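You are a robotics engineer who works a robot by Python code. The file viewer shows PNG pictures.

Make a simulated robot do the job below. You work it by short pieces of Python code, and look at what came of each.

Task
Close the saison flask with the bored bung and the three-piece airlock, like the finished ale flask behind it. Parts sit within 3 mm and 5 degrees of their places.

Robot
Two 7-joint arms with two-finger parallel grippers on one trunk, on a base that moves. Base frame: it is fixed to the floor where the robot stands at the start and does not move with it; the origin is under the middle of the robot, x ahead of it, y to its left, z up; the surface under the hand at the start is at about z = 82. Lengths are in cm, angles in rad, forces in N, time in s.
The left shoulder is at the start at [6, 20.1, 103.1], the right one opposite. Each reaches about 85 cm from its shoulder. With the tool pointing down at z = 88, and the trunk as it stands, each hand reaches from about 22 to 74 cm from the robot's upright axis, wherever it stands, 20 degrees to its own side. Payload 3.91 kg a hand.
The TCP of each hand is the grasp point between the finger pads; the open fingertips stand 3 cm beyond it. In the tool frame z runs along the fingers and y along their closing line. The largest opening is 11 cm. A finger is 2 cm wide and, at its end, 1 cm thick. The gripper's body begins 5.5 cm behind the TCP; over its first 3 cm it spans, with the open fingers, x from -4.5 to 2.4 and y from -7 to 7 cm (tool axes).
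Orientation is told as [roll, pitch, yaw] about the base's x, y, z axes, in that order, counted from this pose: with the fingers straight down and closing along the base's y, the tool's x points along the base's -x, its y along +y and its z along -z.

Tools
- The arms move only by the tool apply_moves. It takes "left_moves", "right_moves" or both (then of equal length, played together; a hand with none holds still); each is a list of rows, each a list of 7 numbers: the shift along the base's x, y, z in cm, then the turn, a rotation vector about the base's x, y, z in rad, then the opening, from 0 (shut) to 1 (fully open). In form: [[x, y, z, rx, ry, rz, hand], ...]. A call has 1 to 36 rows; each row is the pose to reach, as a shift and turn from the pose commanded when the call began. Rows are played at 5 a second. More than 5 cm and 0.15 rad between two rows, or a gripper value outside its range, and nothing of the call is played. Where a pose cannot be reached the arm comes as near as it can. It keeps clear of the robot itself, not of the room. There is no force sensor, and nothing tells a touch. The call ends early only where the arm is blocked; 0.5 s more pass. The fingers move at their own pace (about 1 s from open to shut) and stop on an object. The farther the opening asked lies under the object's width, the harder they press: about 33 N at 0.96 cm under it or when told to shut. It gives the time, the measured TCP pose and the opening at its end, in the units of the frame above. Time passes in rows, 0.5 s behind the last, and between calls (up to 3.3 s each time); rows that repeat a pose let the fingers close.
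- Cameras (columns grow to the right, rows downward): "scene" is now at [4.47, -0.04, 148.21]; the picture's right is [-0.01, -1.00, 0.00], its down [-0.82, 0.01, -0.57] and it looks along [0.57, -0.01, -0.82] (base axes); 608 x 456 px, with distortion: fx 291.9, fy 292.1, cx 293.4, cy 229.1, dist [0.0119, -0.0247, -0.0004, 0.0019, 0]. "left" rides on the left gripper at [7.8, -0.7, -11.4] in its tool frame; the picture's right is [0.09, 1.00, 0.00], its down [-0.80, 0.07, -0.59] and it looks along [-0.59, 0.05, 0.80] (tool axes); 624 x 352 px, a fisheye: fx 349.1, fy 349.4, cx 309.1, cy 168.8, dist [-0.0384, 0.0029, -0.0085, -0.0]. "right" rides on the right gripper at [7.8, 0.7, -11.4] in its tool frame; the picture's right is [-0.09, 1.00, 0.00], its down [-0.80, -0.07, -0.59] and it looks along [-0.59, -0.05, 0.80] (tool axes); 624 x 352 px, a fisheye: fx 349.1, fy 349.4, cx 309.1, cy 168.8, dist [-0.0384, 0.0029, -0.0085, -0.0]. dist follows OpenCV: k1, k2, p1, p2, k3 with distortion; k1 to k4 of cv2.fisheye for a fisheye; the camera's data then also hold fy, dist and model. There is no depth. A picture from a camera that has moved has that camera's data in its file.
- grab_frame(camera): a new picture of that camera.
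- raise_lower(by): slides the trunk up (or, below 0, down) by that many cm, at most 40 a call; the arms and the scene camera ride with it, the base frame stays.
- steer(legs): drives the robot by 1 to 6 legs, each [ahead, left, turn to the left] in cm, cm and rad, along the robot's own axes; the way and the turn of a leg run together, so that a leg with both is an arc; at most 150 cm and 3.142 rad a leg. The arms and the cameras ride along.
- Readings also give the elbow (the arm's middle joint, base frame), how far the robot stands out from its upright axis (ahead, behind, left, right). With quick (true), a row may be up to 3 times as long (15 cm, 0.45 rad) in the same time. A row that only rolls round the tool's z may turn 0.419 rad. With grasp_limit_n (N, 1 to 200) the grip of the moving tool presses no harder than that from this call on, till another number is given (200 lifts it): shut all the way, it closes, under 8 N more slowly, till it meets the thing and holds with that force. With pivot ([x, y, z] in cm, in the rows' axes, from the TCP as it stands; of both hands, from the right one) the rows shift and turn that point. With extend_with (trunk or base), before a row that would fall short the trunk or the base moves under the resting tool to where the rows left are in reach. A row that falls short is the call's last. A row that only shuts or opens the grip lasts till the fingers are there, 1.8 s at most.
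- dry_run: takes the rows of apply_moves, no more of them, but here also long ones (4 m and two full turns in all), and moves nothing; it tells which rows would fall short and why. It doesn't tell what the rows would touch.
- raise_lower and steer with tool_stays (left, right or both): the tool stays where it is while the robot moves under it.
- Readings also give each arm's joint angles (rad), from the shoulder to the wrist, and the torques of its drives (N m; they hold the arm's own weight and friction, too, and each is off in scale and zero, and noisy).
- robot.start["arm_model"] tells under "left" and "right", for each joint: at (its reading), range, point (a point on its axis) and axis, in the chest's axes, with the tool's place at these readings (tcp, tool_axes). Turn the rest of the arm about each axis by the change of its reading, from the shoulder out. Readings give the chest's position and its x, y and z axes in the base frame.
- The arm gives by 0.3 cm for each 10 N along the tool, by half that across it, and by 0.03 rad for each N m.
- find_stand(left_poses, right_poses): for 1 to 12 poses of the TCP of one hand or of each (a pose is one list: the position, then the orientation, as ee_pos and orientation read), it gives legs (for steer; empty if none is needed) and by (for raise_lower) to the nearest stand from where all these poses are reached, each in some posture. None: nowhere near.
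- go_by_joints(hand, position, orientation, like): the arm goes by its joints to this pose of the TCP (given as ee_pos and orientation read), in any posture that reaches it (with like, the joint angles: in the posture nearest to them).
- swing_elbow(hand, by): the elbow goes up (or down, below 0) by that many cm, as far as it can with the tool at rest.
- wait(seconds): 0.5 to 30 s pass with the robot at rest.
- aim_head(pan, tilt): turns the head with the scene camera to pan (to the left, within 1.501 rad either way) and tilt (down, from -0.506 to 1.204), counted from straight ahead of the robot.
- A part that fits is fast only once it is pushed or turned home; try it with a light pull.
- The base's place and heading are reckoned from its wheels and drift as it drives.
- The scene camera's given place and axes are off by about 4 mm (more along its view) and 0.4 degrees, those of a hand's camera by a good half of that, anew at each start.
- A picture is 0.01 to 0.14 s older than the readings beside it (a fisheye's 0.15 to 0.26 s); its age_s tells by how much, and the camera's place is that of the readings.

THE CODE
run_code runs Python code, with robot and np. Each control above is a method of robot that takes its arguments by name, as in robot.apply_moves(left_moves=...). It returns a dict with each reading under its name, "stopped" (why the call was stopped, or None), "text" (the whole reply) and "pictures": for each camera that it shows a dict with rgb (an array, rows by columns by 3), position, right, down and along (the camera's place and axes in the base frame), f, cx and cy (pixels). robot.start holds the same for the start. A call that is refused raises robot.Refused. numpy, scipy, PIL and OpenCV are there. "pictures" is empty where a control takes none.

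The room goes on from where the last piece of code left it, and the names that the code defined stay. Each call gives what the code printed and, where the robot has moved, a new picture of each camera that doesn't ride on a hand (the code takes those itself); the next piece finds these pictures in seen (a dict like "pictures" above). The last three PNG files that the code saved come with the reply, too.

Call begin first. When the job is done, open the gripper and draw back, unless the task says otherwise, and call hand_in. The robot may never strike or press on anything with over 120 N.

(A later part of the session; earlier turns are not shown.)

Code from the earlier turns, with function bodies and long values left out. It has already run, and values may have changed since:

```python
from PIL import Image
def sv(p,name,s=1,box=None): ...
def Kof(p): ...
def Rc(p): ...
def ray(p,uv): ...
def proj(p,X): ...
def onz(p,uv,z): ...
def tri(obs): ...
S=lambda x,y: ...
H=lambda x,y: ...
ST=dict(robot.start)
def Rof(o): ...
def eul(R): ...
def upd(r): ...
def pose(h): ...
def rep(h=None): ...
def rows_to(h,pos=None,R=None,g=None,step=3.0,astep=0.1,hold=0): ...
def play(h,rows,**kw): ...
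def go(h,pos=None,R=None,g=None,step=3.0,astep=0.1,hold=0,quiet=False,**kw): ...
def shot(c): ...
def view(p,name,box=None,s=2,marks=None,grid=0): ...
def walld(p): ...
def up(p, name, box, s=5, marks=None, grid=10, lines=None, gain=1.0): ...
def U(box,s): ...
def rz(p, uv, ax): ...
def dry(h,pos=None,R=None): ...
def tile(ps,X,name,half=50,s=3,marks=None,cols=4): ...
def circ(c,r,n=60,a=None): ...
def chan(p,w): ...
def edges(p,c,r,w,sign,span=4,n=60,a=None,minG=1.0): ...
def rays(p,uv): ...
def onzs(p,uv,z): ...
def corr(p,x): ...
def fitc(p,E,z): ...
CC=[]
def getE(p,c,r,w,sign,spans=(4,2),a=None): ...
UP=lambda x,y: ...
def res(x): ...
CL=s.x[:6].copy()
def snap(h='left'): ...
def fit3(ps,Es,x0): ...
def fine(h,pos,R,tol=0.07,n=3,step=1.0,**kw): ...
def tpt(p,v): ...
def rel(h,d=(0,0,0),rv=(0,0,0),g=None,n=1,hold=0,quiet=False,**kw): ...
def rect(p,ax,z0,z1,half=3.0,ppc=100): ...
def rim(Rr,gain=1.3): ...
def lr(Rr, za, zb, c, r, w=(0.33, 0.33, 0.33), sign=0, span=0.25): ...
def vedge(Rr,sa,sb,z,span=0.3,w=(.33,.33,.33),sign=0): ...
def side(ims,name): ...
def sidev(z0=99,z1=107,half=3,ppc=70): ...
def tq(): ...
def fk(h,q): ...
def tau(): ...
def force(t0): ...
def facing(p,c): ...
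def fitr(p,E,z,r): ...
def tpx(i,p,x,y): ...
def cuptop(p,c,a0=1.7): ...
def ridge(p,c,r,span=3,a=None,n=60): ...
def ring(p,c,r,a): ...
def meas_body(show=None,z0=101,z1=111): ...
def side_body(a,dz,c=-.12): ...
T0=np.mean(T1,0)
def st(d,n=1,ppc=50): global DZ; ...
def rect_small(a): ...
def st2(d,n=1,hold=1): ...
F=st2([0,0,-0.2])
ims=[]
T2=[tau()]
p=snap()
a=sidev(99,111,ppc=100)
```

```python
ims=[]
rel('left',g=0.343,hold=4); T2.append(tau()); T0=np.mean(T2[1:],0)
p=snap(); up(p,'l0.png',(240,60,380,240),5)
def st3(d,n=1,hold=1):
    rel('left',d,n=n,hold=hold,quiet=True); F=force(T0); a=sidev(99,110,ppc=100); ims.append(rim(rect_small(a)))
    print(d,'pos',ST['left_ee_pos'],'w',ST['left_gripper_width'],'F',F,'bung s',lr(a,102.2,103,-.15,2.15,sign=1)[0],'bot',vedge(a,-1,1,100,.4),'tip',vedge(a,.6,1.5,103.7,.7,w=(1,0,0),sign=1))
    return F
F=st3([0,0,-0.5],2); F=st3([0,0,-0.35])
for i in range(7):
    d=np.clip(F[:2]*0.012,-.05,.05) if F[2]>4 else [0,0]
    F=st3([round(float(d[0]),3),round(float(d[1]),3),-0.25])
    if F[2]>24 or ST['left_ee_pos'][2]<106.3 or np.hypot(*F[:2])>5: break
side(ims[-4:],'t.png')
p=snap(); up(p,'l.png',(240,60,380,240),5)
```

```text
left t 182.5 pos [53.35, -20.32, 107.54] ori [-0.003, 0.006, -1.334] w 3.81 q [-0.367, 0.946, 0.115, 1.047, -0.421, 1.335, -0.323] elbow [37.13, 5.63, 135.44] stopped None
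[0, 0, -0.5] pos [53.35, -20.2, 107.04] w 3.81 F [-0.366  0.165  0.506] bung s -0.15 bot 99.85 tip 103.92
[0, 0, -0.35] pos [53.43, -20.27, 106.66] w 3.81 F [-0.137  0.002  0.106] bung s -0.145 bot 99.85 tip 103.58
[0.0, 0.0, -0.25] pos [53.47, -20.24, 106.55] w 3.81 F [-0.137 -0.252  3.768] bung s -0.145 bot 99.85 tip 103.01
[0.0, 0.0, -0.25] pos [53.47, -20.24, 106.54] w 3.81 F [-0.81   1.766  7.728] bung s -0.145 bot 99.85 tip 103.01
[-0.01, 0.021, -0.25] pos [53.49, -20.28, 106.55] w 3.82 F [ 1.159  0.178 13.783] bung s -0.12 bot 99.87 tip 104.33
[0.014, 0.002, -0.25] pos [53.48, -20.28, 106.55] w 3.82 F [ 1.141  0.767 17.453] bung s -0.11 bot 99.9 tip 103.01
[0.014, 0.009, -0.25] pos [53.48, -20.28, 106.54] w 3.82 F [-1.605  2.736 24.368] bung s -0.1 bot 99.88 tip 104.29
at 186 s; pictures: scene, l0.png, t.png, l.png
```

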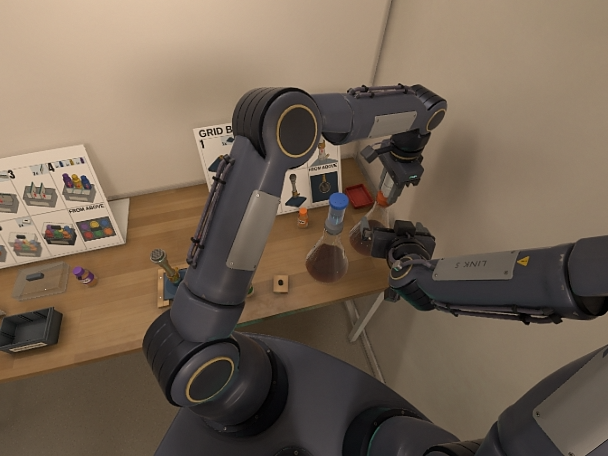

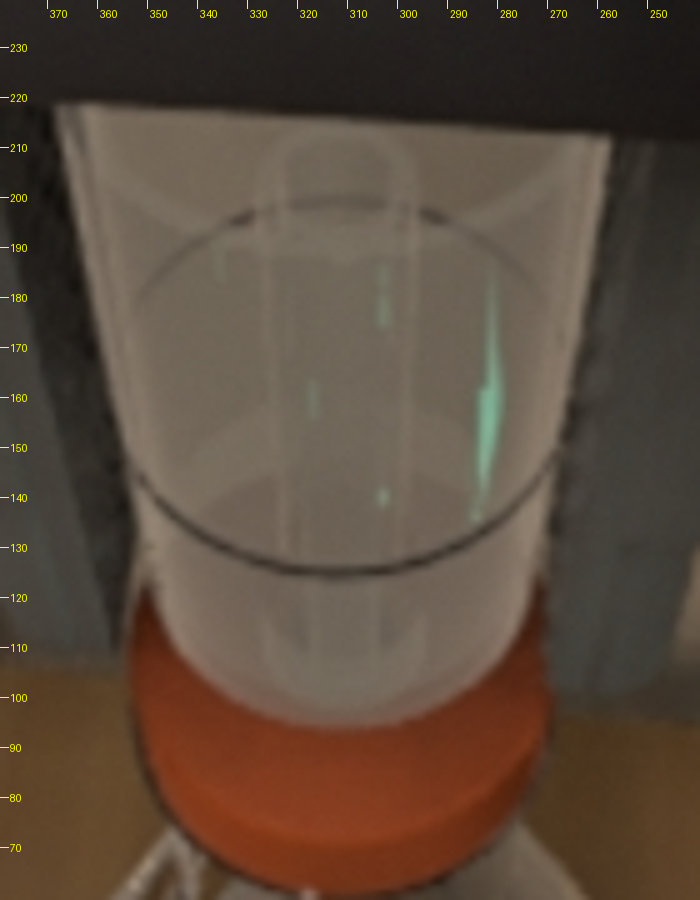

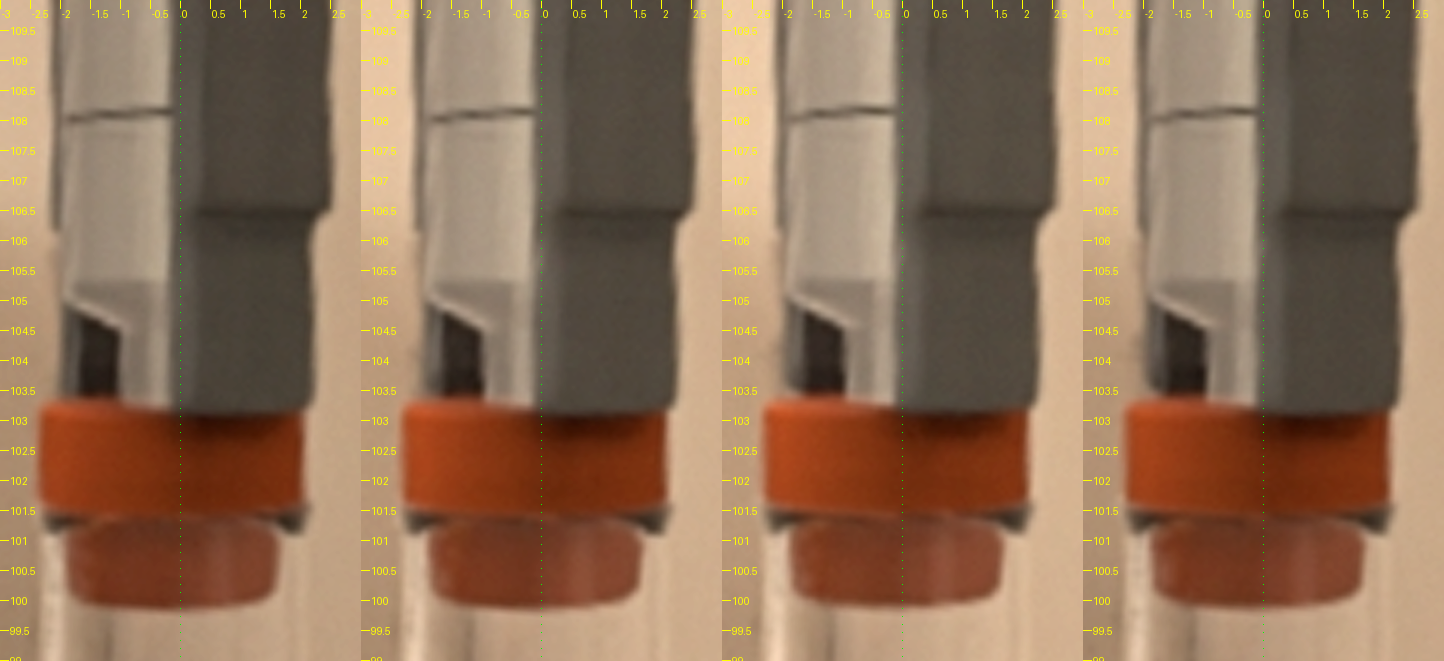

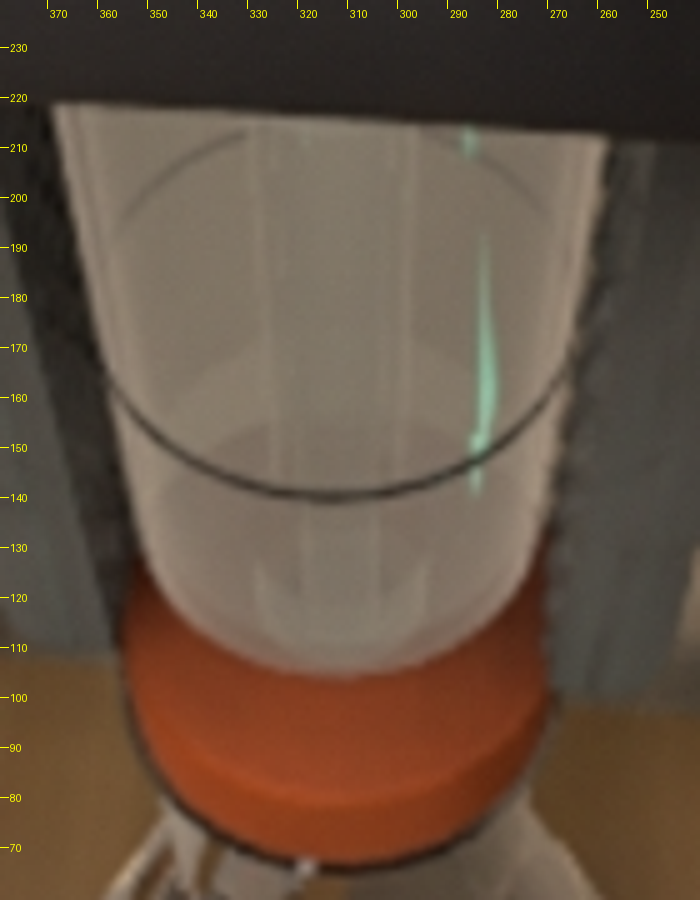

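```python
ims=[]
F=st3([-0.01,0.03,-0.2],hold=3)
F=st3([0,0,0.5],2); F=st3([0,-0.02,0.5],2); F=st3([0,0,0.9],2)
rel('left',g=0.5,hold=3,quiet=True)
rel('left',[0,0,4.5],n=4,hold=2); T3=[tau()]
cr,xb,p=meas_body('l.png')
```

```text
[-0.01, 0.03, -0.2] pos [53.48, -20.28, 106.54] w 3.82 F [-0.19   2.526 25.72 ] bung s -0.075 bot 99.88 tip 103.52
[0, 0, 0.5] pos [53.5, -20.29, 106.55] w 3.82 F [-1.273  1.41  14.938] bung s -0.1 bot 99.88 tip 103.32
[0, -0.02, 0.5] pos [53.5, -20.29, 106.56] w 3.82 F [-0.831  0.129  5.519] bung s -0.145 bot 99.87 tip 103.01
[0, 0, 0.9] pos [53.39, -20.27, 107.25] w 3.8 F [ 0.112 -0.08   0.1  ] bung s -0.12 bot 99.84 tip 103.82
left t 192.3 pos [53.4, -20.22, 111.75] ori [-0.004, 0.006, -1.332] w 5.51 q [-0.391, 0.915, 0.12, 0.969, -0.408, 1.445, -0.34] elbow [36.07, 5.95, 136.28] stopped None
ring(tool) [-0.176 -0.089  3.661] 0.014 bung(tool) [-0.116 -0.093  8.07 ] world ring [ 53.336 -20.394 108.089] bung [ 53.294 -20.316]
at 192 s; pictures: scene, l.png
```

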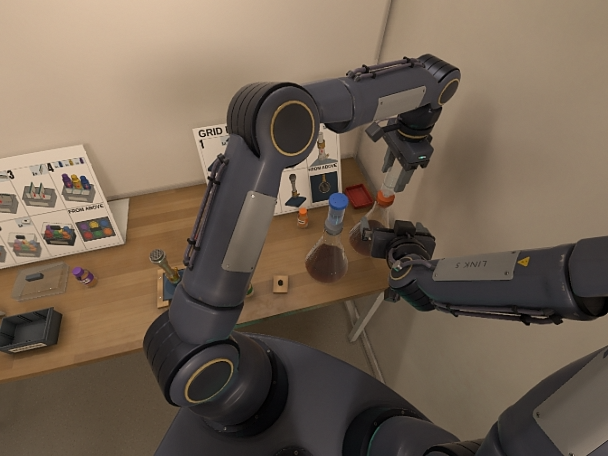

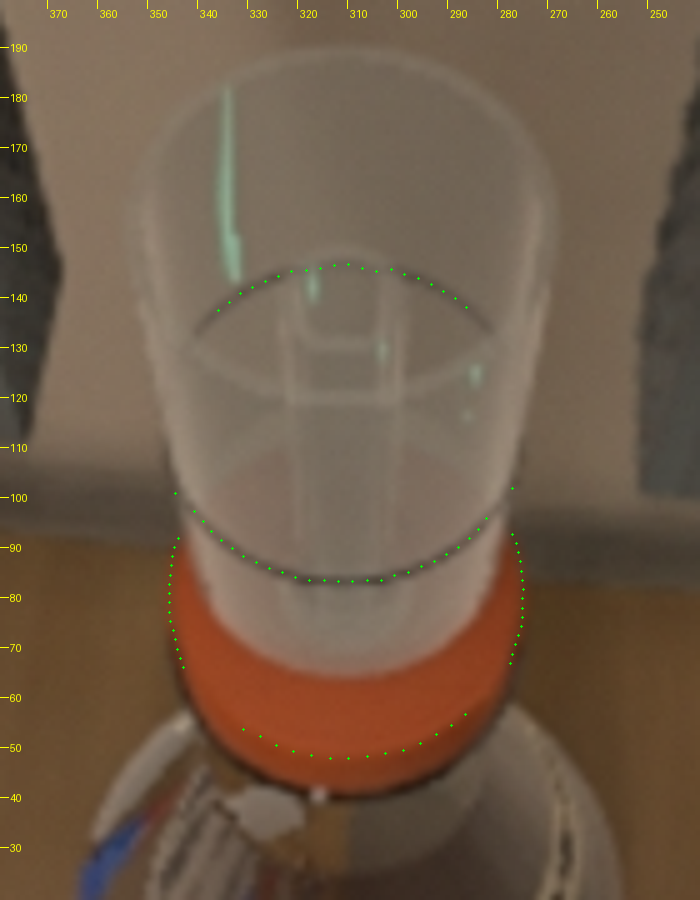

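```python
ims=[]
rel('left',g=0.35,hold=2,quiet=True); T3.append(tau()); T0=np.mean(T3,0)
rel('left',g=0.0,hold=8,grasp_limit_n=12); F=force(T0); print(F)
for i in range(6):
    F=st2([0,0,0.08],hold=2)
    a=sidev(99,110,ppc=100)
    if F[2]<-3 or vedge(a,-1,1,100,.4)>99.97: break
side(ims[-4:],'t.png')
```

```text
left t 196.1 pos [53.36, -20.18, 111.76] ori [-0.002, 0.001, -1.332] w 3.47 q [-0.391, 0.909, 0.12, 0.977, -0.408, 1.436, -0.339] elbow [36.57, 5.62, 136.51] stopped None
[-0.315 -0.728 -0.325]
[0, 0, 0.08] pos [53.36, -20.18, 111.76] F [-0.339 -0.691 -0.201] bung s -0.135 cup s -0.105 cone 104.87 btop 103.39 bot 99.89 lip 101.11 wall 101.11
[0, 0, 0.08] pos [53.37, -20.18, 111.76] F [-0.343 -0.863 -3.008] bung s -0.14 cup s -0.13 cone 104.87 btop 103.4 bot 99.9 lip 101.11 wall 101.12
at 198 s; pictures: scene, t.png
```

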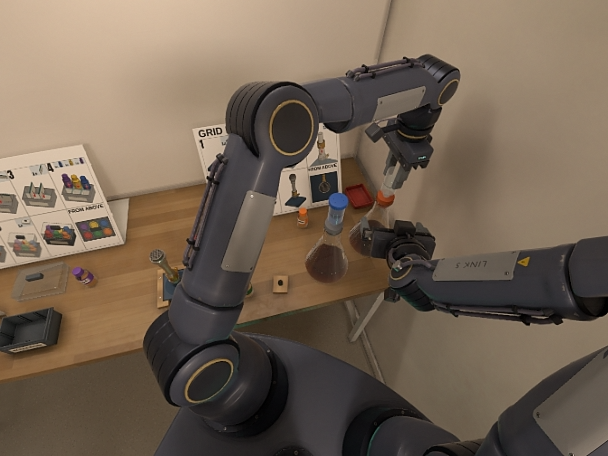

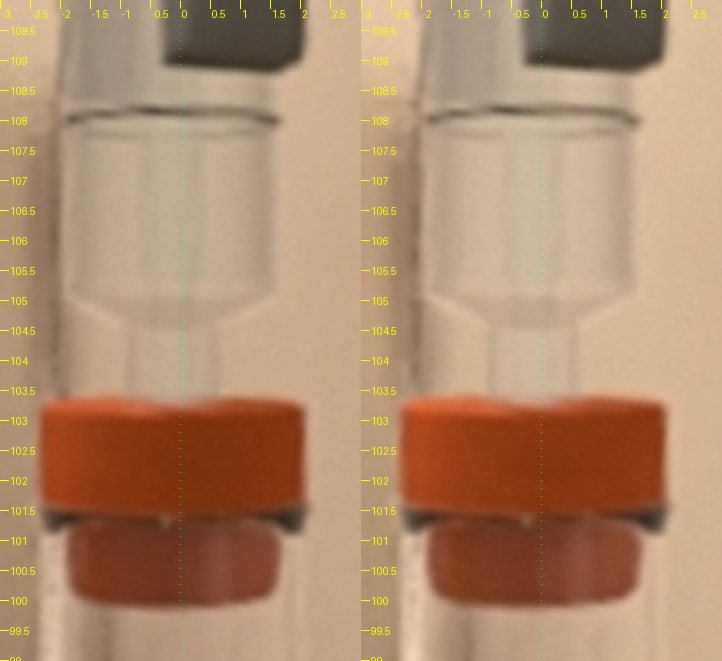

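```python
ims=[]
F=st2([0,0,0.0],hold=2)
F=st2([0,0,0.05],hold=2)
F=st2([0,0,0.0],hold=2)
F=st2([0,0,-0.18],hold=2)
rel('left',g=0.55,hold=4,quiet=True)
rel('left',[0,0,4.5],n=4,hold=1)
p=snap(); up(p,'l.png',(240,20,380,200),5)
a=sidev(99,111,ppc=100); ims.append(rim(rect_small(a))); side(ims[-4:],'t.png')
```

```text
[0, 0, 0.0] pos [53.37, -20.18, 111.76] F [-0.463 -0.681 -3.666] bung s -0.135 cup s -0.115 cone 104.91 btop 103.39 bot 99.88 lip 101.11 wall 101.1
[0, 0, 0.05] pos [53.37, -20.18, 111.76] F [-0.493 -0.715 -3.557] bung s -0.135 cup s -0.12 cone 104.88 btop 103.39 bot 99.89 lip 101.11 wall 101.11
[0, 0, 0.0] pos [53.37, -20.18, 111.76] F [-0.54  -0.648 -3.621] bung s -0.135 cup s -0.115 cone 104.89 btop 103.39 bot 99.89 lip 101.11 wall 101.11
[0, 0, -0.18] pos [53.37, -20.17, 111.76] F [-0.444 -0.627 -0.97 ] bung s -0.135 cup s -0.11 cone 104.9 btop 103.36 bot 99.88 lip 101.1 wall 101.1
left t 203.1 pos [53.34, -20.22, 116.26] ori [-0.002, 0.001, -1.332] w 6.07 q [-0.419, 0.894, 0.124, 0.862, -0.4, 1.567, -0.361] elbow [35.58, 5.64, 137.14] stopped None
at 203 s; pictures: scene, l.png, t.png
```

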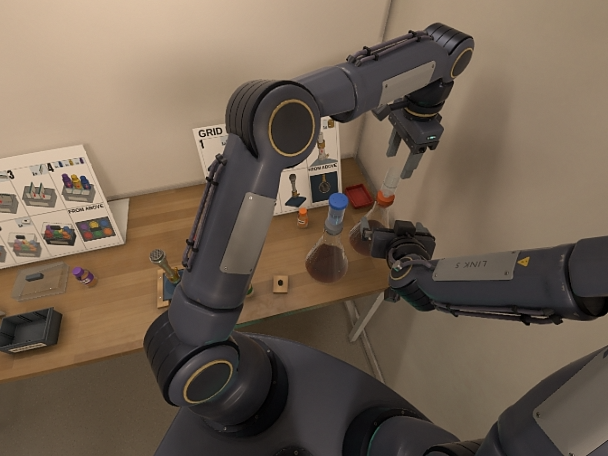

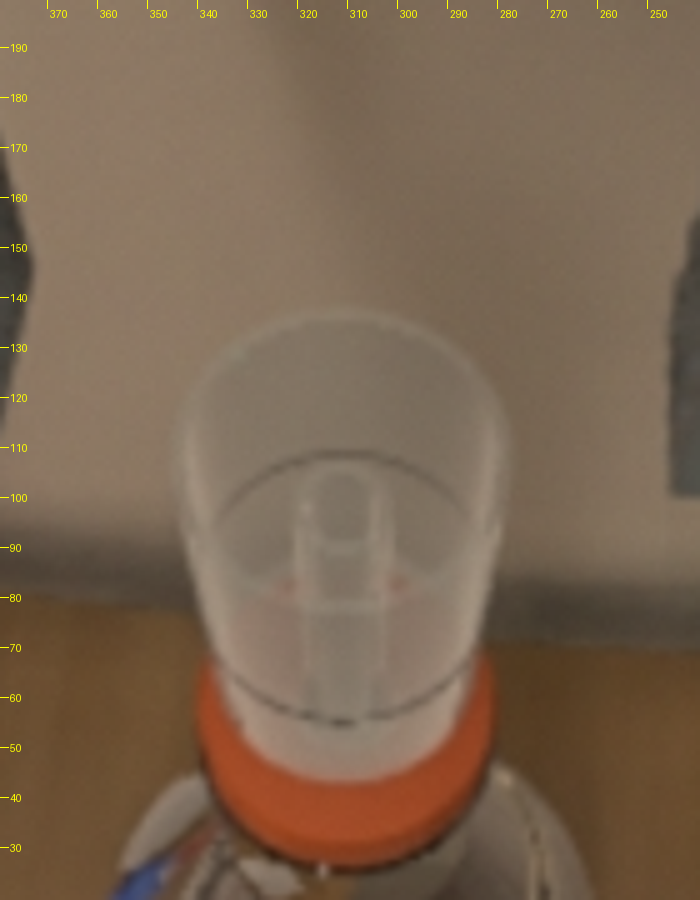

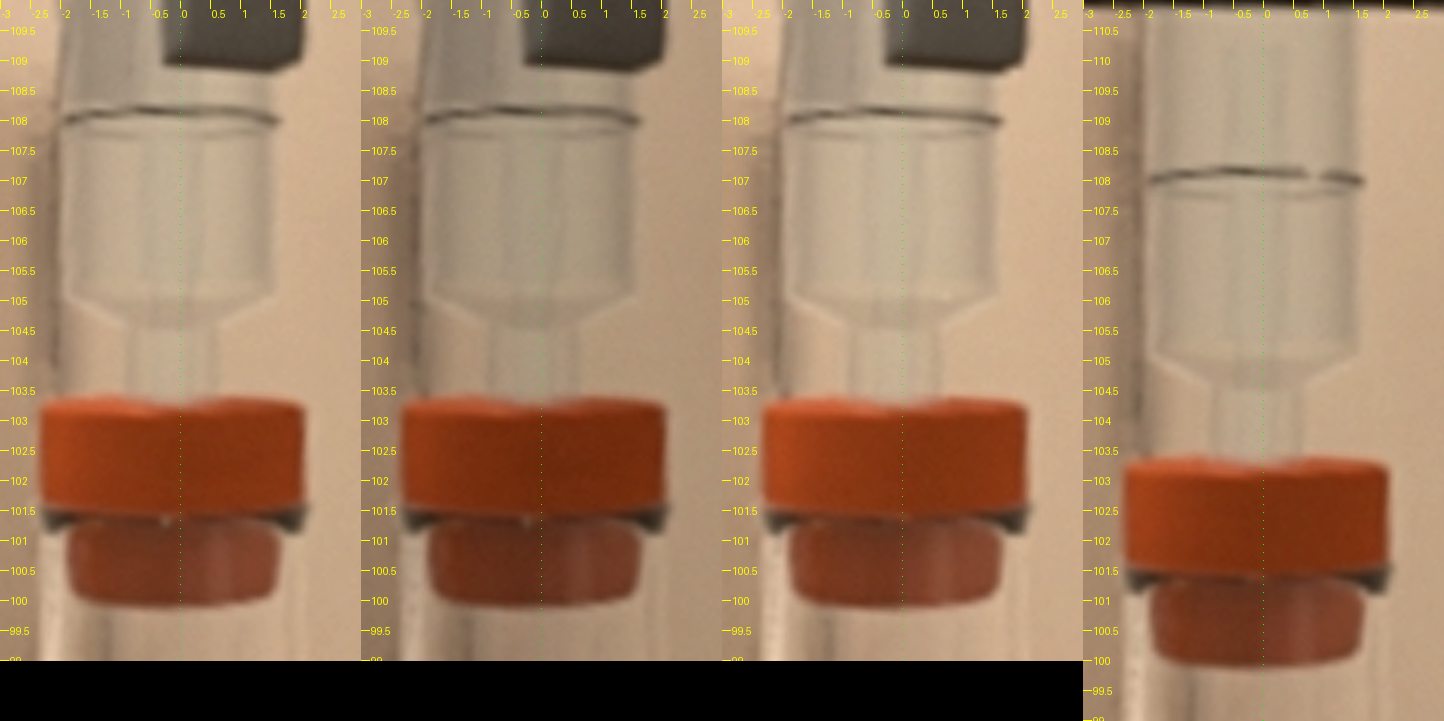

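```python
r=go('left',[53.5,-18,121],[0,0,-1.33],step=2,quiet=True)
r=go('left',[53,4,121],[0,0,-1.1],quiet=True)
r=go('left',[38,24,110],[0,0,-0.2],quiet=True)
r=go('right',[42,-18.7,111],[0,-1.05,-0.15],step=1.5,hold=2); print(walld(ST['right_elbow']))
CF=[snap()]
for pos,o in [([33,27,106],[0,0,0]),([31.5,25,98],[0,0,0]),([30,24,99],[0,0,0.6])]:
    d=robot.dry_run(left_moves=rows_to('left',pos,o))['text']; print(d)
    if 'every row' not in d: break
    r=go('left',pos,o,hold=2,step=2); CF.append(snap())
T=Image.new('RGB',(1248,352*2))
for i,p in enumerate(CF): T.paste(Image.fromarray(p['rgb']).rotate(180),((i%2)*624,(i//2)*352))
T.save('t.png')
```

```text
right t 210.5 pos [41.84, -18.54, 111.12] ori [0.001, -1.048, -0.158] w 11.02 q [-0.534, 0.414, 0.054, 2.276, -2.342, 0.639, 2.335] elbow [7.11, -26.6, 145.15] stopped None
14.940839999999998
every row is in reach
left t 212.6 pos [33.09, 27.18, 106.16] ori [-0.006, 0.0, -0.005] w 6.07 q [0.225, -0.375, -0.339, 2.384, -0.504, 0.981, 0.126] elbow [7.23, 30.47, 143.81] stopped None
every row is in reach
left t 214.1 pos [31.43, 24.92, 97.91] ori [0.004, 0.002, 0.002] w 6.07 q [0.286, -0.096, -0.393, 2.571, -0.653, 0.525, 0.298] elbow [16.48, 29.52, 145.4] stopped None
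every row is in reach
left t 216.1 pos [30.3, 24.08, 99.0] ori [0.002, -0.005, 0.605] w 6.07 q [0.461, -0.182, -0.173, 2.609, -0.602, 0.576, 0.888] elbow [13.85, 28.72, 145.68] stopped None
at 216 s; pictures: scene, t.png
```

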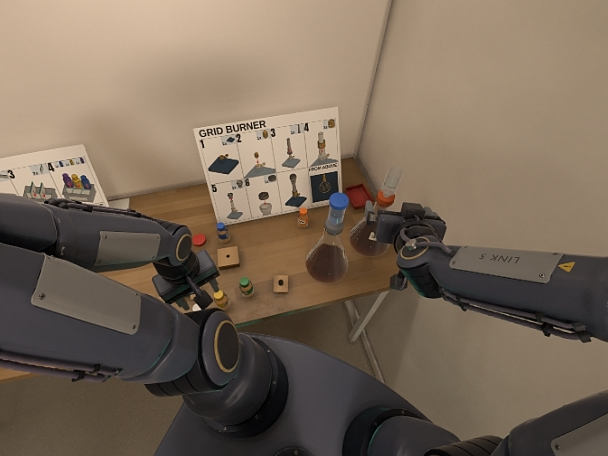

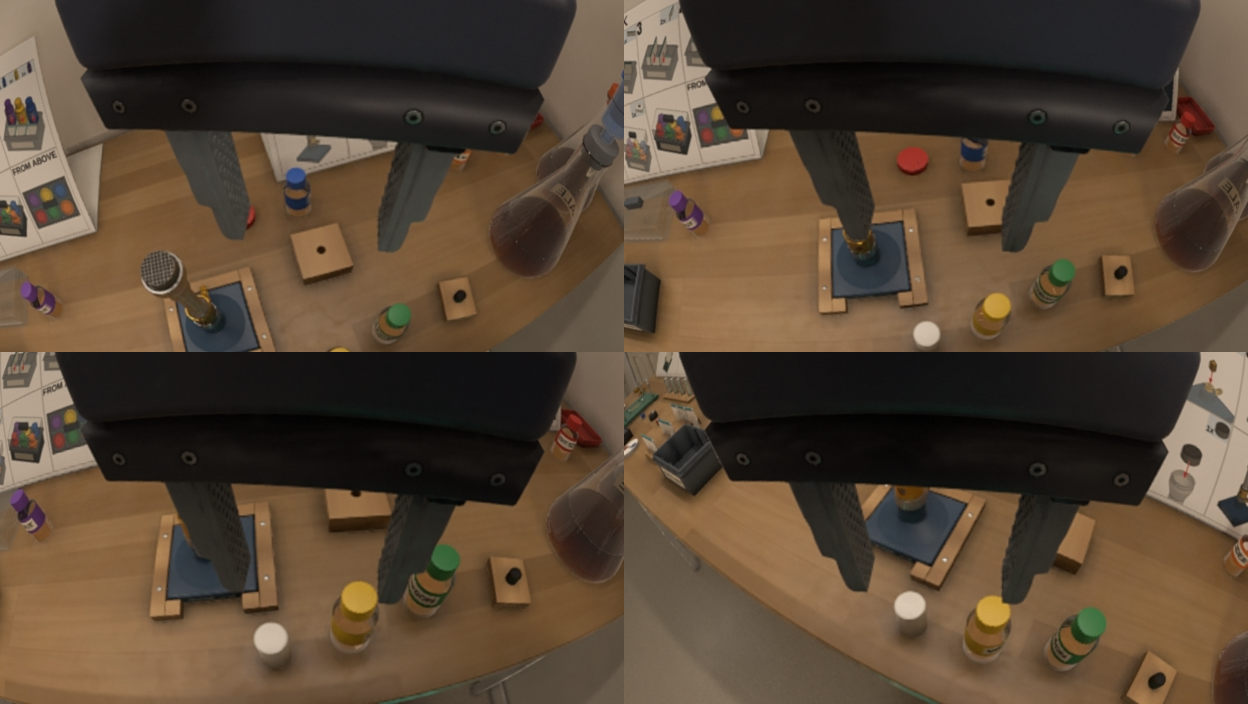

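```python
c0,e=tri([(CF[1],UP(927,334)),(CF[2],UP(271,639)),(CF[3],UP(910,606))]); print('float',c0,e)
Es=[]
for p in CF[1:]:
    E,x,sd=getE(p,c0,1.2,[.33,.33,.33],-1,(3,2)); print(x,sd,len(E)); Es.append(E)
FL=fit3(CF[1:],Es,[*c0,1.2]); print(FL)
print('yellow',tri([(CF[1],UP(996,305)),(CF[2],UP(359,596)),(CF[3],UP(993,610))]))
print('burner',tri([(CF[0],UP(160,271)),(corr(CC[2],CL),UP(41,655)),(corr(CC[4],CL),UP(54,961))]))
p=corr(CC[4],CL); print([onz(p,UP(*u),99.3) for u in [(35,955),(82,975)]])
tile(CF[1:],c0-[0,0,1.5],'t.png',45,5,marks=Es,cols=3)
for yaw in (0,-0.15,0.1): dry('left',[FL[0],FL[1],88.2],[0,0,yaw])
```

```text
float [31.541 27.985 85.319] [0.02, 0.07, 0.05]
[31.594 28.093  1.227] 0.009621386576242126 60
[31.705 28.047  1.229] 0.010242171079472189 60
[31.536 28.095  1.234] 0.013205491436119245 60
    (array([31.581, 28.09 ,  1.224]), 0.009602252630774376)
    (array([31.684, 28.036,  1.226]), 0.01021468796339651)
    (array([31.517, 28.071,  1.231]), 0.013171726824743674)
[31.586 28.072 85.383  1.225]
yellow (array([33.832, 22.119, 88.859]), [0.07, 0.09, 0.04])
burner (array([39.531, 35.014, 99.147]), [0.07, 0.03, 0.05])
[array([38.12 , 36.237, 99.3  ]), array([41.3  , 32.714, 99.3  ])]
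[np.float64(31.585851715518725), np.float64(28.072443130633296), 88.2] [0, 0, 0] every row is in reach
[np.float64(31.585851715518725), np.float64(28.072443130633296), 88.2] [0, 0, -0.15] every row is in reach
[np.float64(31.585851715518725), np.float64(28.072443130633296), 88.2] [0, 0, 0.1] every row is in reach
at 216 s; pictures: scene, t.png
```

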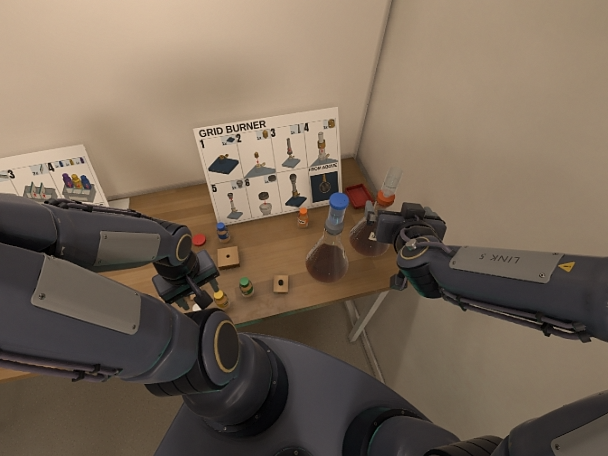

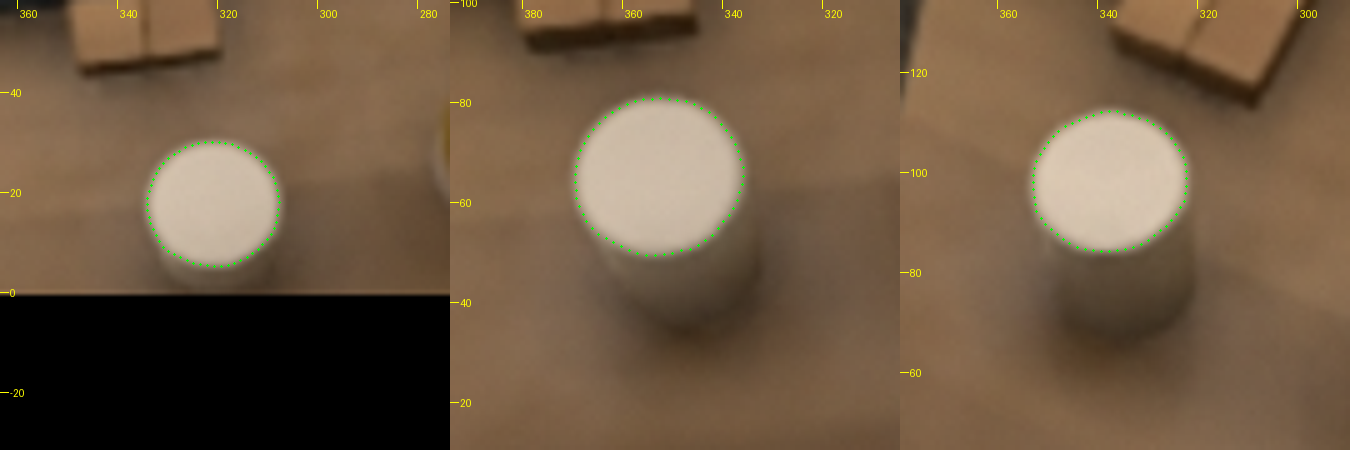

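```python
d=dry('left',[FL[0],FL[1],87.8],[0,0,0.72])
r=go('left',[FL[0],FL[1],99],[0,0,0.72],g=0.37,step=1.5,quiet=True)
r=go('left',[FL[0],FL[1],93.5],[0,0,0.72],step=1.5,hold=2); CF.append(snap())
r=go('left',[FL[0],FL[1],90.5],[0,0,0.72],step=1,hold=2); CF.append(snap())
for p in CF[4:]:
    E,x,sd=getE(p,FL[:3],1.22,[.33,.33,.33],-1,(6,3,2)); print(x,sd,len(E)); Es.append(E)
FL=fit3(CF[1:],Es,FL); print(FL)
up(p,'l.png',(160,0,460,220),4,marks=np.r_[E,proj(p,circ([FL[0],FL[1],82.1],1.22,20))])
```

```text
[np.float64(31.585851715518725), np.float64(28.072443130633296), 87.8] [0, 0, 0.72] every row is in reach
left t 219.9 pos [31.56, 27.99, 93.46] ori [0.002, -0.002, 0.717] w 4.2 q [0.545, 0.126, -0.393, 2.55, -0.719, 0.248, 0.902] elbow [23.86, 28.89, 144.25] stopped None
left t 221.3 pos [31.73, 28.0, 90.69] ori [-0.003, 0.007, 0.719] w 4.2 q [0.525, 0.288, -0.473, 2.538, -0.819, 0.089, 0.995] elbow [29.08, 29.14, 141.98] stopped None
[31.431 28.137  1.232] 0.019502181117462932 60
[31.643 28.094  1.237] 0.04121116061080916 57
    (array([31.567, 28.086,  1.221]), 0.009579905113069227)
    (array([31.659, 28.023,  1.222]), 0.010182588841110406)
    (array([31.495, 28.043,  1.228]), 0.01313229163756821)
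    (array([31.41 , 28.114,  1.227]), 0.019426487326649217)
    (array([31.619, 28.068,  1.231]), 0.04102360661907367)
[31.554 28.07  85.458  1.224]
at 221 s; pictures: scene, l.png
```

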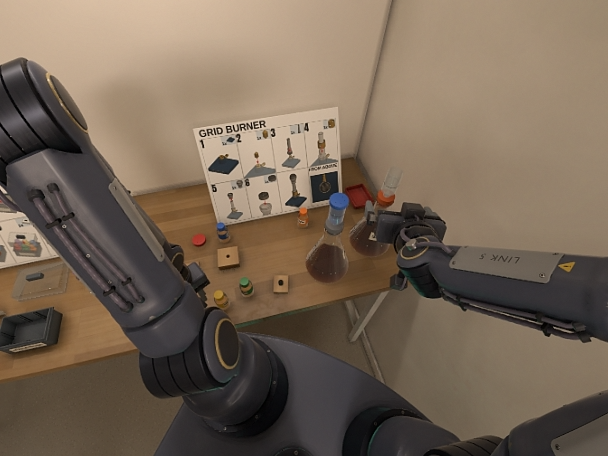

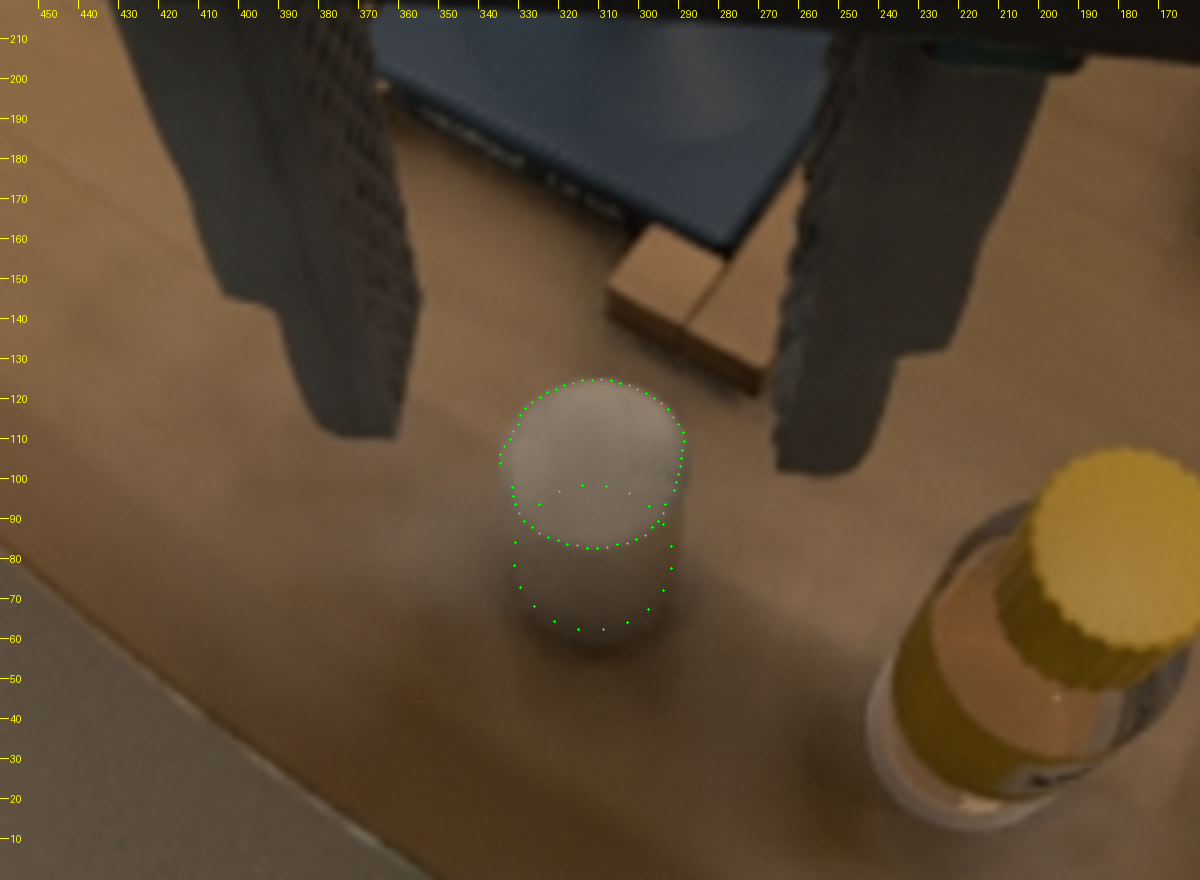

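```python
rel('left',[-0.05,0.0,-3.1],n=6,hold=2)
p=snap(); up(p,'l0.png',(160,0,460,220),3)
rel('left',g=0.0,hold=10,grasp_limit_n=12)
p=snap(); up(p,'l1.png',(160,0,460,220),3)
rel('left',[0,0,3],n=5,hold=1)
p=snap(); up(p,'l2.png',(160,0,460,220),3)
```

```text
left t 223.5 pos [31.49, 28.1, 87.39] ori [-0.004, -0.001, 0.729] w 3.98 q [0.41, 0.515, -0.653, 2.524, -0.806, -0.148, 1.025] elbow [35.5, 26.76, 138.78] stopped None
left t 227.1 pos [31.53, 28.29, 87.29] ori [0.002, 0.003, 0.729] w 2.4 q [0.426, 0.511, -0.635, 2.517, -0.813, -0.131, 1.028] elbow [35.12, 27.29, 139.03] stopped None
left t 228.5 pos [31.52, 28.18, 90.47] ori [0.002, 0.003, 0.729] w 2.4 q [0.506, 0.304, -0.501, 2.538, -0.831, 0.072, 1.016] elbow [29.46, 28.73, 142.07] stopped None
at 229 s; pictures: scene, l0.png, l1.png, l2.png
```

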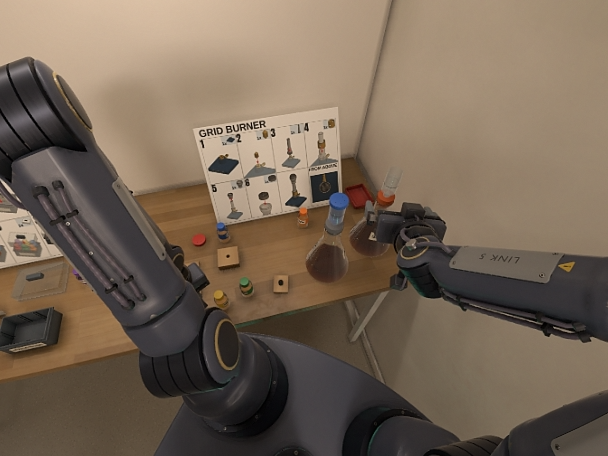

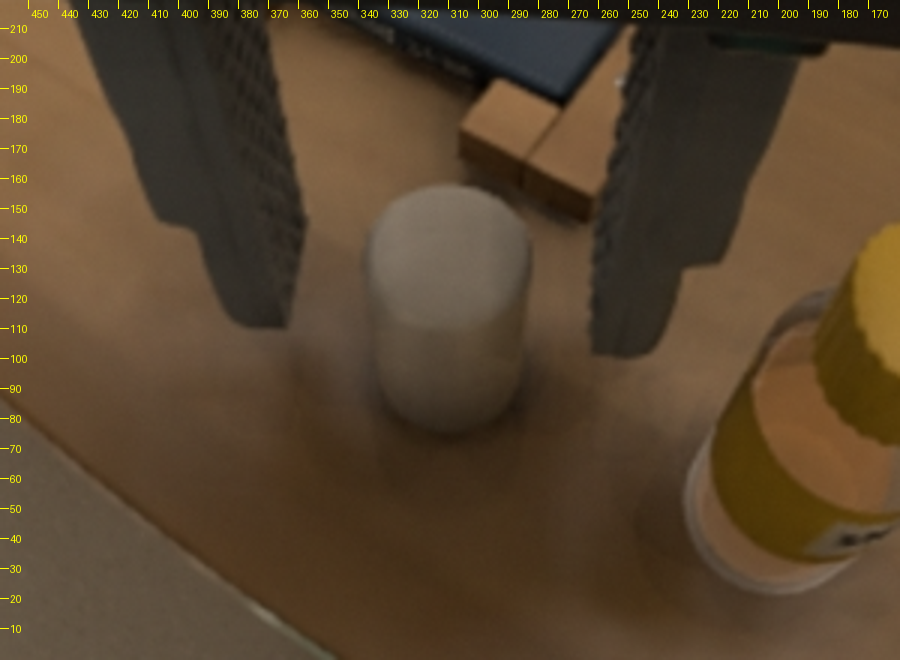

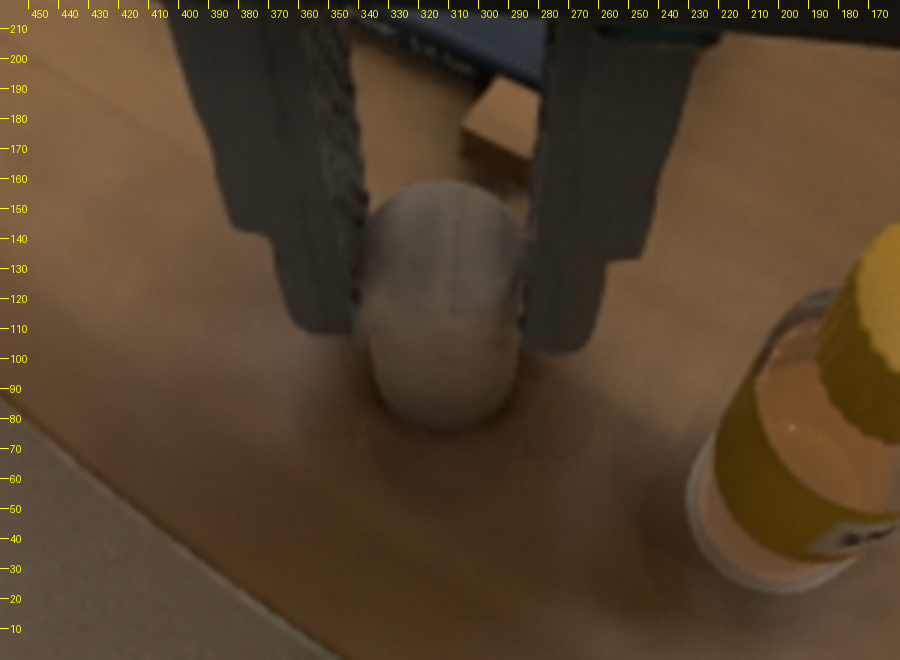

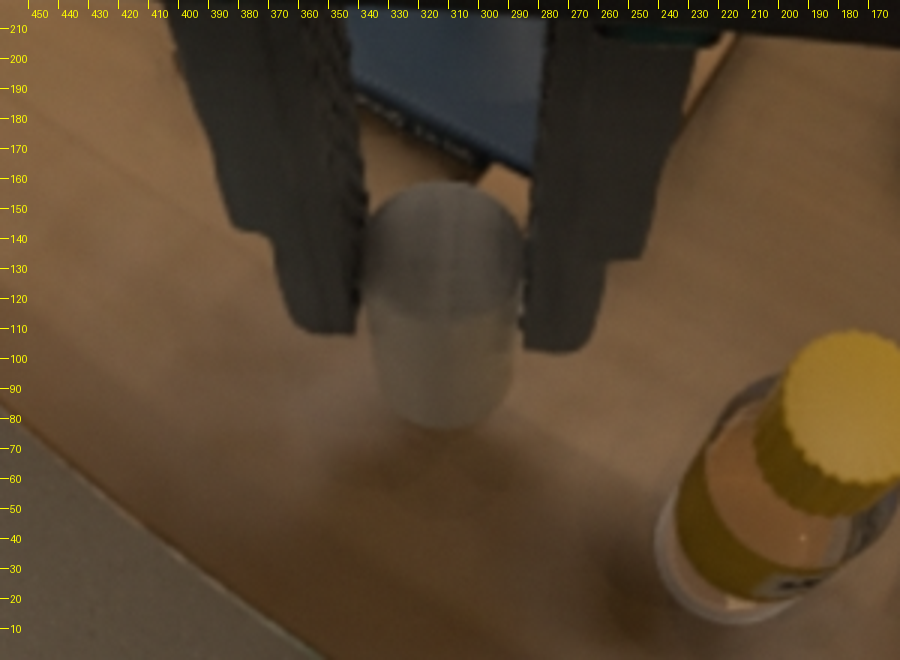

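```python
r=go('left',[31.8,27.5,100],[0,0,0.72],step=1.5,quiet=True)
r=go('left',[34,25,110],[0,0,0.5],step=2,quiet=True)
r=go('left',[52,8,121.5],[0,0,-1.33],quiet=True)
r=go('left',[54,-10,121.5],[0,0,-1.33],quiet=True)
r=go('left',[53.3,-20.2,121.5],[0,0,-1.33],step=2,quiet=True)
r=go('left',[53.3,-20.2,119.2],[0,0,-1.33],step=1,hold=2)
Q0=snap('right'); print(Q0['position'])
p=snap(); up(p,'l.png',(240,10,380,180),5)
a=sidev(104,117,ppc=80); rim(a).save('t.png')
```

```text
left t 241.4 pos [53.07, -20.17, 119.03] ori [0.0, 0.0, -1.327] w 2.4 q [-0.407, 0.894, 0.209, 0.784, -0.461, 1.66, -0.342] elbow [35.89, 6.04, 136.76] stopped None
[ 28.21 -15.95 109.99]
at 241 s; pictures: scene, l.png, t.png
```

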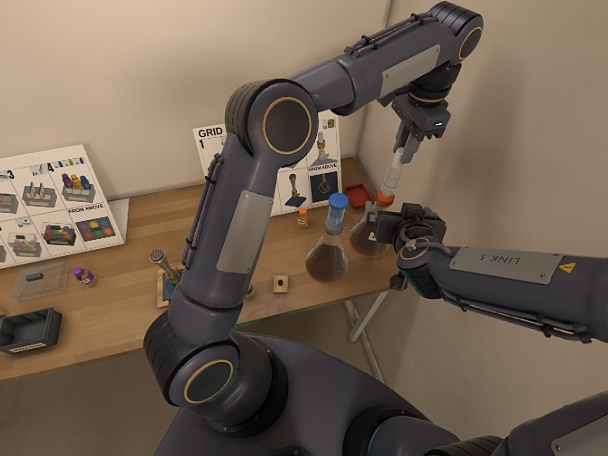

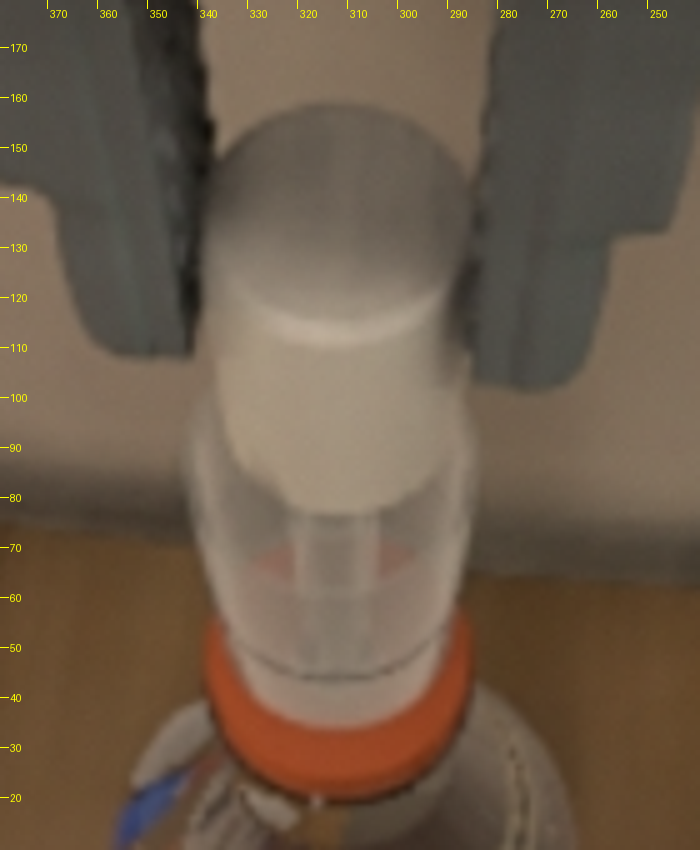

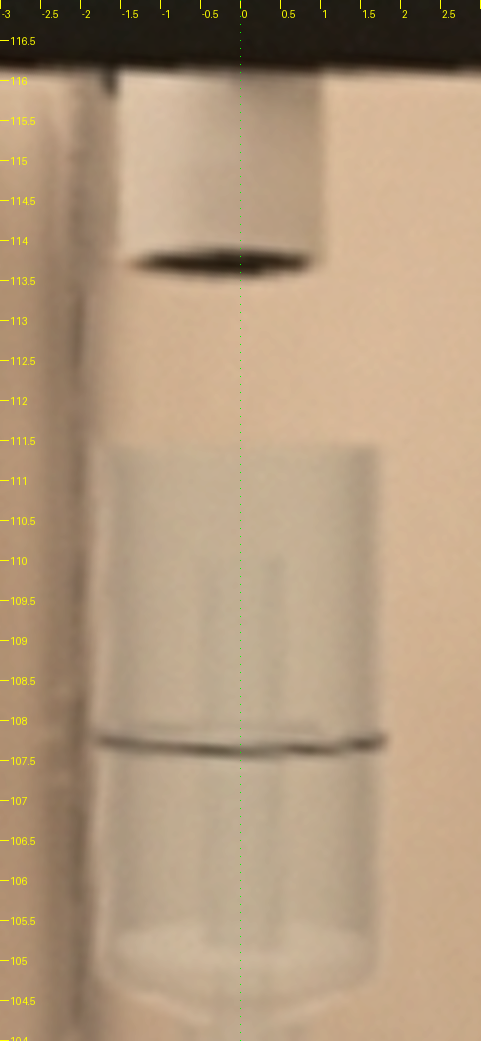

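```python
xt=np.array([-0.242,0.97]); yt=np.array([0.97,0.242])
def solve(ds,dy):
    # ds: wanted move along the side camera's right, dy: along the tool's y
    return np.linalg.solve(np.array([a['rt'],yt]),[ds,dy])
def latL(p,uvl,uvr,X):
    # tool-y of the mid ray between two silhouette points, at the distance of X
    d=rays(p,[uvl,uvr]).mean(0); d/=np.linalg.norm(d); t=np.linalg.norm(np.array(X)-p['position']); return (p['position']+d*t)[:2]@yt
def cupring(p):
    c=np.array([53.3,-20.3,108.3]); fa=facing(p,c); aa=fa+np.linspace(-1.1,1.1,30)
    for sp in (6,2.5):
        E=ridge(p,c,1.76,sp,aa); c[:2]=fitr(p,E,c[2],1.76)
    return E,c
E,c=cupring(p); 
cf=tpt(p,[0,0,1.8]); Ef,x,sd=getE(p,cf,1.22,[.33,.33,.33],1,(4,2),a=facing(p,cf)+np.pi+np.linspace(-1.1,1.1,25)); xf=fitr(p,Ef,cf[2],1.22)
print('cup',c,'float',xf,'dy',(c[:2]-xf)@yt,'dx',(c[:2]-xf)@xt)
fs=lr(a,114.2,115.5,-.23,1.25,w=(0,0,1),span=.2); cs=lr(a,108.5,111,0,1.75,w=(1,0,0),sign=1); print(fs,cs)
d=solve(cs[0]-fs[0],(c[:2]-xf)@yt); print(d)
if np.abs(d).max()<0.45:
    rel('left',[d[0],d[1],-1.8],n=3,hold=2); T0=tau()
p=snap(); E,c=cupring(p); cf=tpt(p,[0,0,1.8]); Ef,x,sd=getE(p,cf,1.22,[.33,.33,.33],1,(4,2),a=facing(p,cf)+np.pi+np.linspace(-1.1,1.1,25)); xf=fitr(p,Ef,cf[2],1.22)
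print('cup',c,'float',xf,'dy',(c[:2]-xf)@yt,'dx',(c[:2]-xf)@xt)
up(p,'l.png',(240,10,380,180),5,marks=np.r_[E,Ef])
a=sidev(104,117,ppc=80); rim(a).save('t.png')
```

```text
cup [ 52.42  -17.324 108.3  ] float [ 53.203 -20.52 ] dy 0.014422138440742598 dx 3.2899735637990313
(np.float64(-0.225), np.float64(2.575)) (np.float64(0.05), np.float64(3.35))
[ 0.088 -0.295]
left t 242.6 pos [53.15, -20.39, 117.28] ori [0.0, 0.0, -1.327] w 2.4 q [-0.38, 0.906, 0.246, 0.826, -0.489, 1.618, -0.319] elbow [36.54, 5.94, 136.48] stopped None
cup [ 53.231 -20.395 108.3  ] float [ 53.138 -21.634] dy 0.38989209184442497 dx 1.1795913011516244
at 243 s; pictures: scene, l.png, t.png
```

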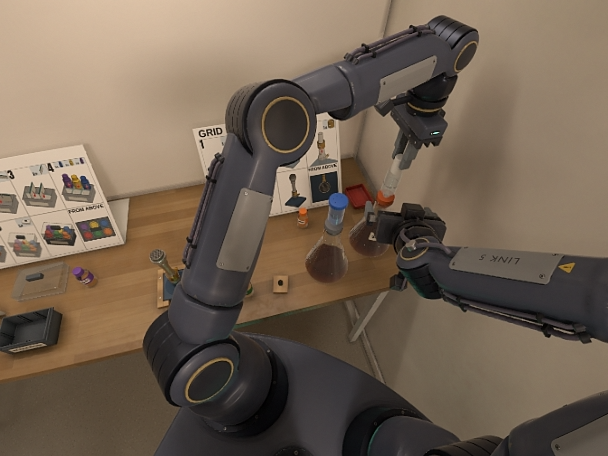

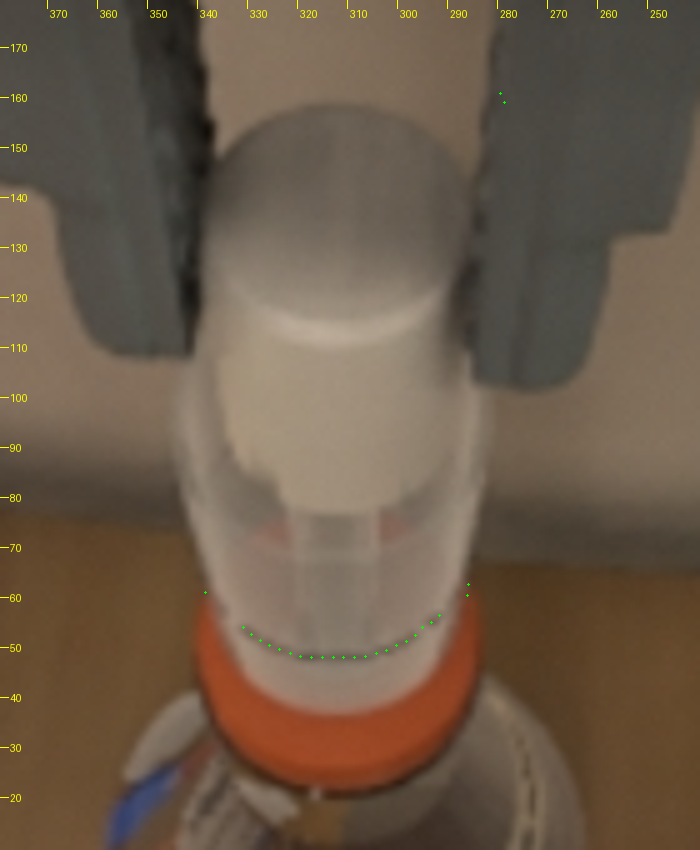

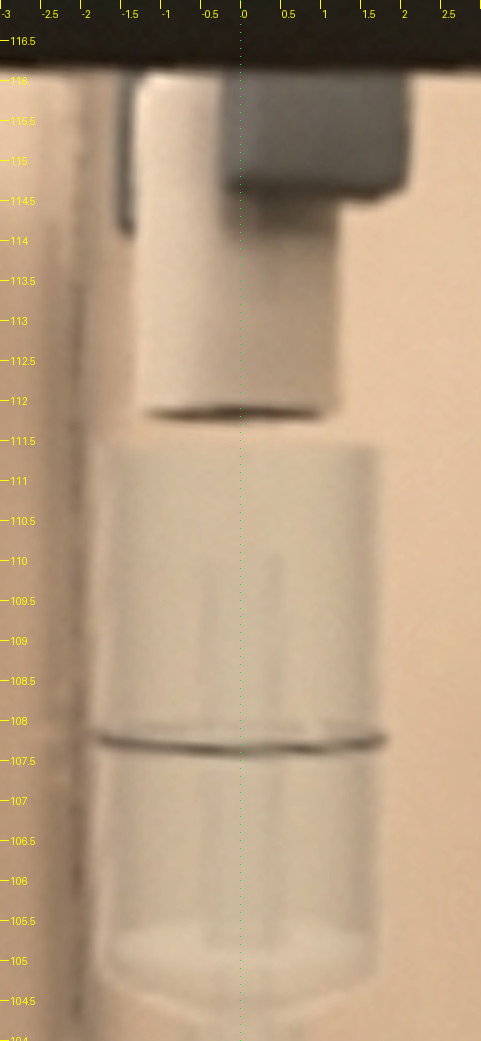

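```python
ims=[]
for d in ([0.0,-0.05,-0.9],[0,0,-0.9],[0,0,-0.7]):
    rel('left',d,n=2,hold=2,quiet=True); F=force(T0); a=sidev(105,116,ppc=70); ims.append(rim(a)); print(ST['left_ee_pos'],F)
    if np.abs(F).max()>3: break
side(ims,'t.png')
p=snap(); up(p,'l.png',(240,10,380,180),5,gain=1.4)
```

```text
[53.3, -20.36, 116.56] [ 0.075  0.077 -0.062]
[53.37, -20.42, 115.53] [ 0.204  0.035 -0.07 ]
[53.31, -20.5, 114.93] [ 0.204  0.103 -0.309]
at 245 s; pictures: scene, t.png, l.png
```

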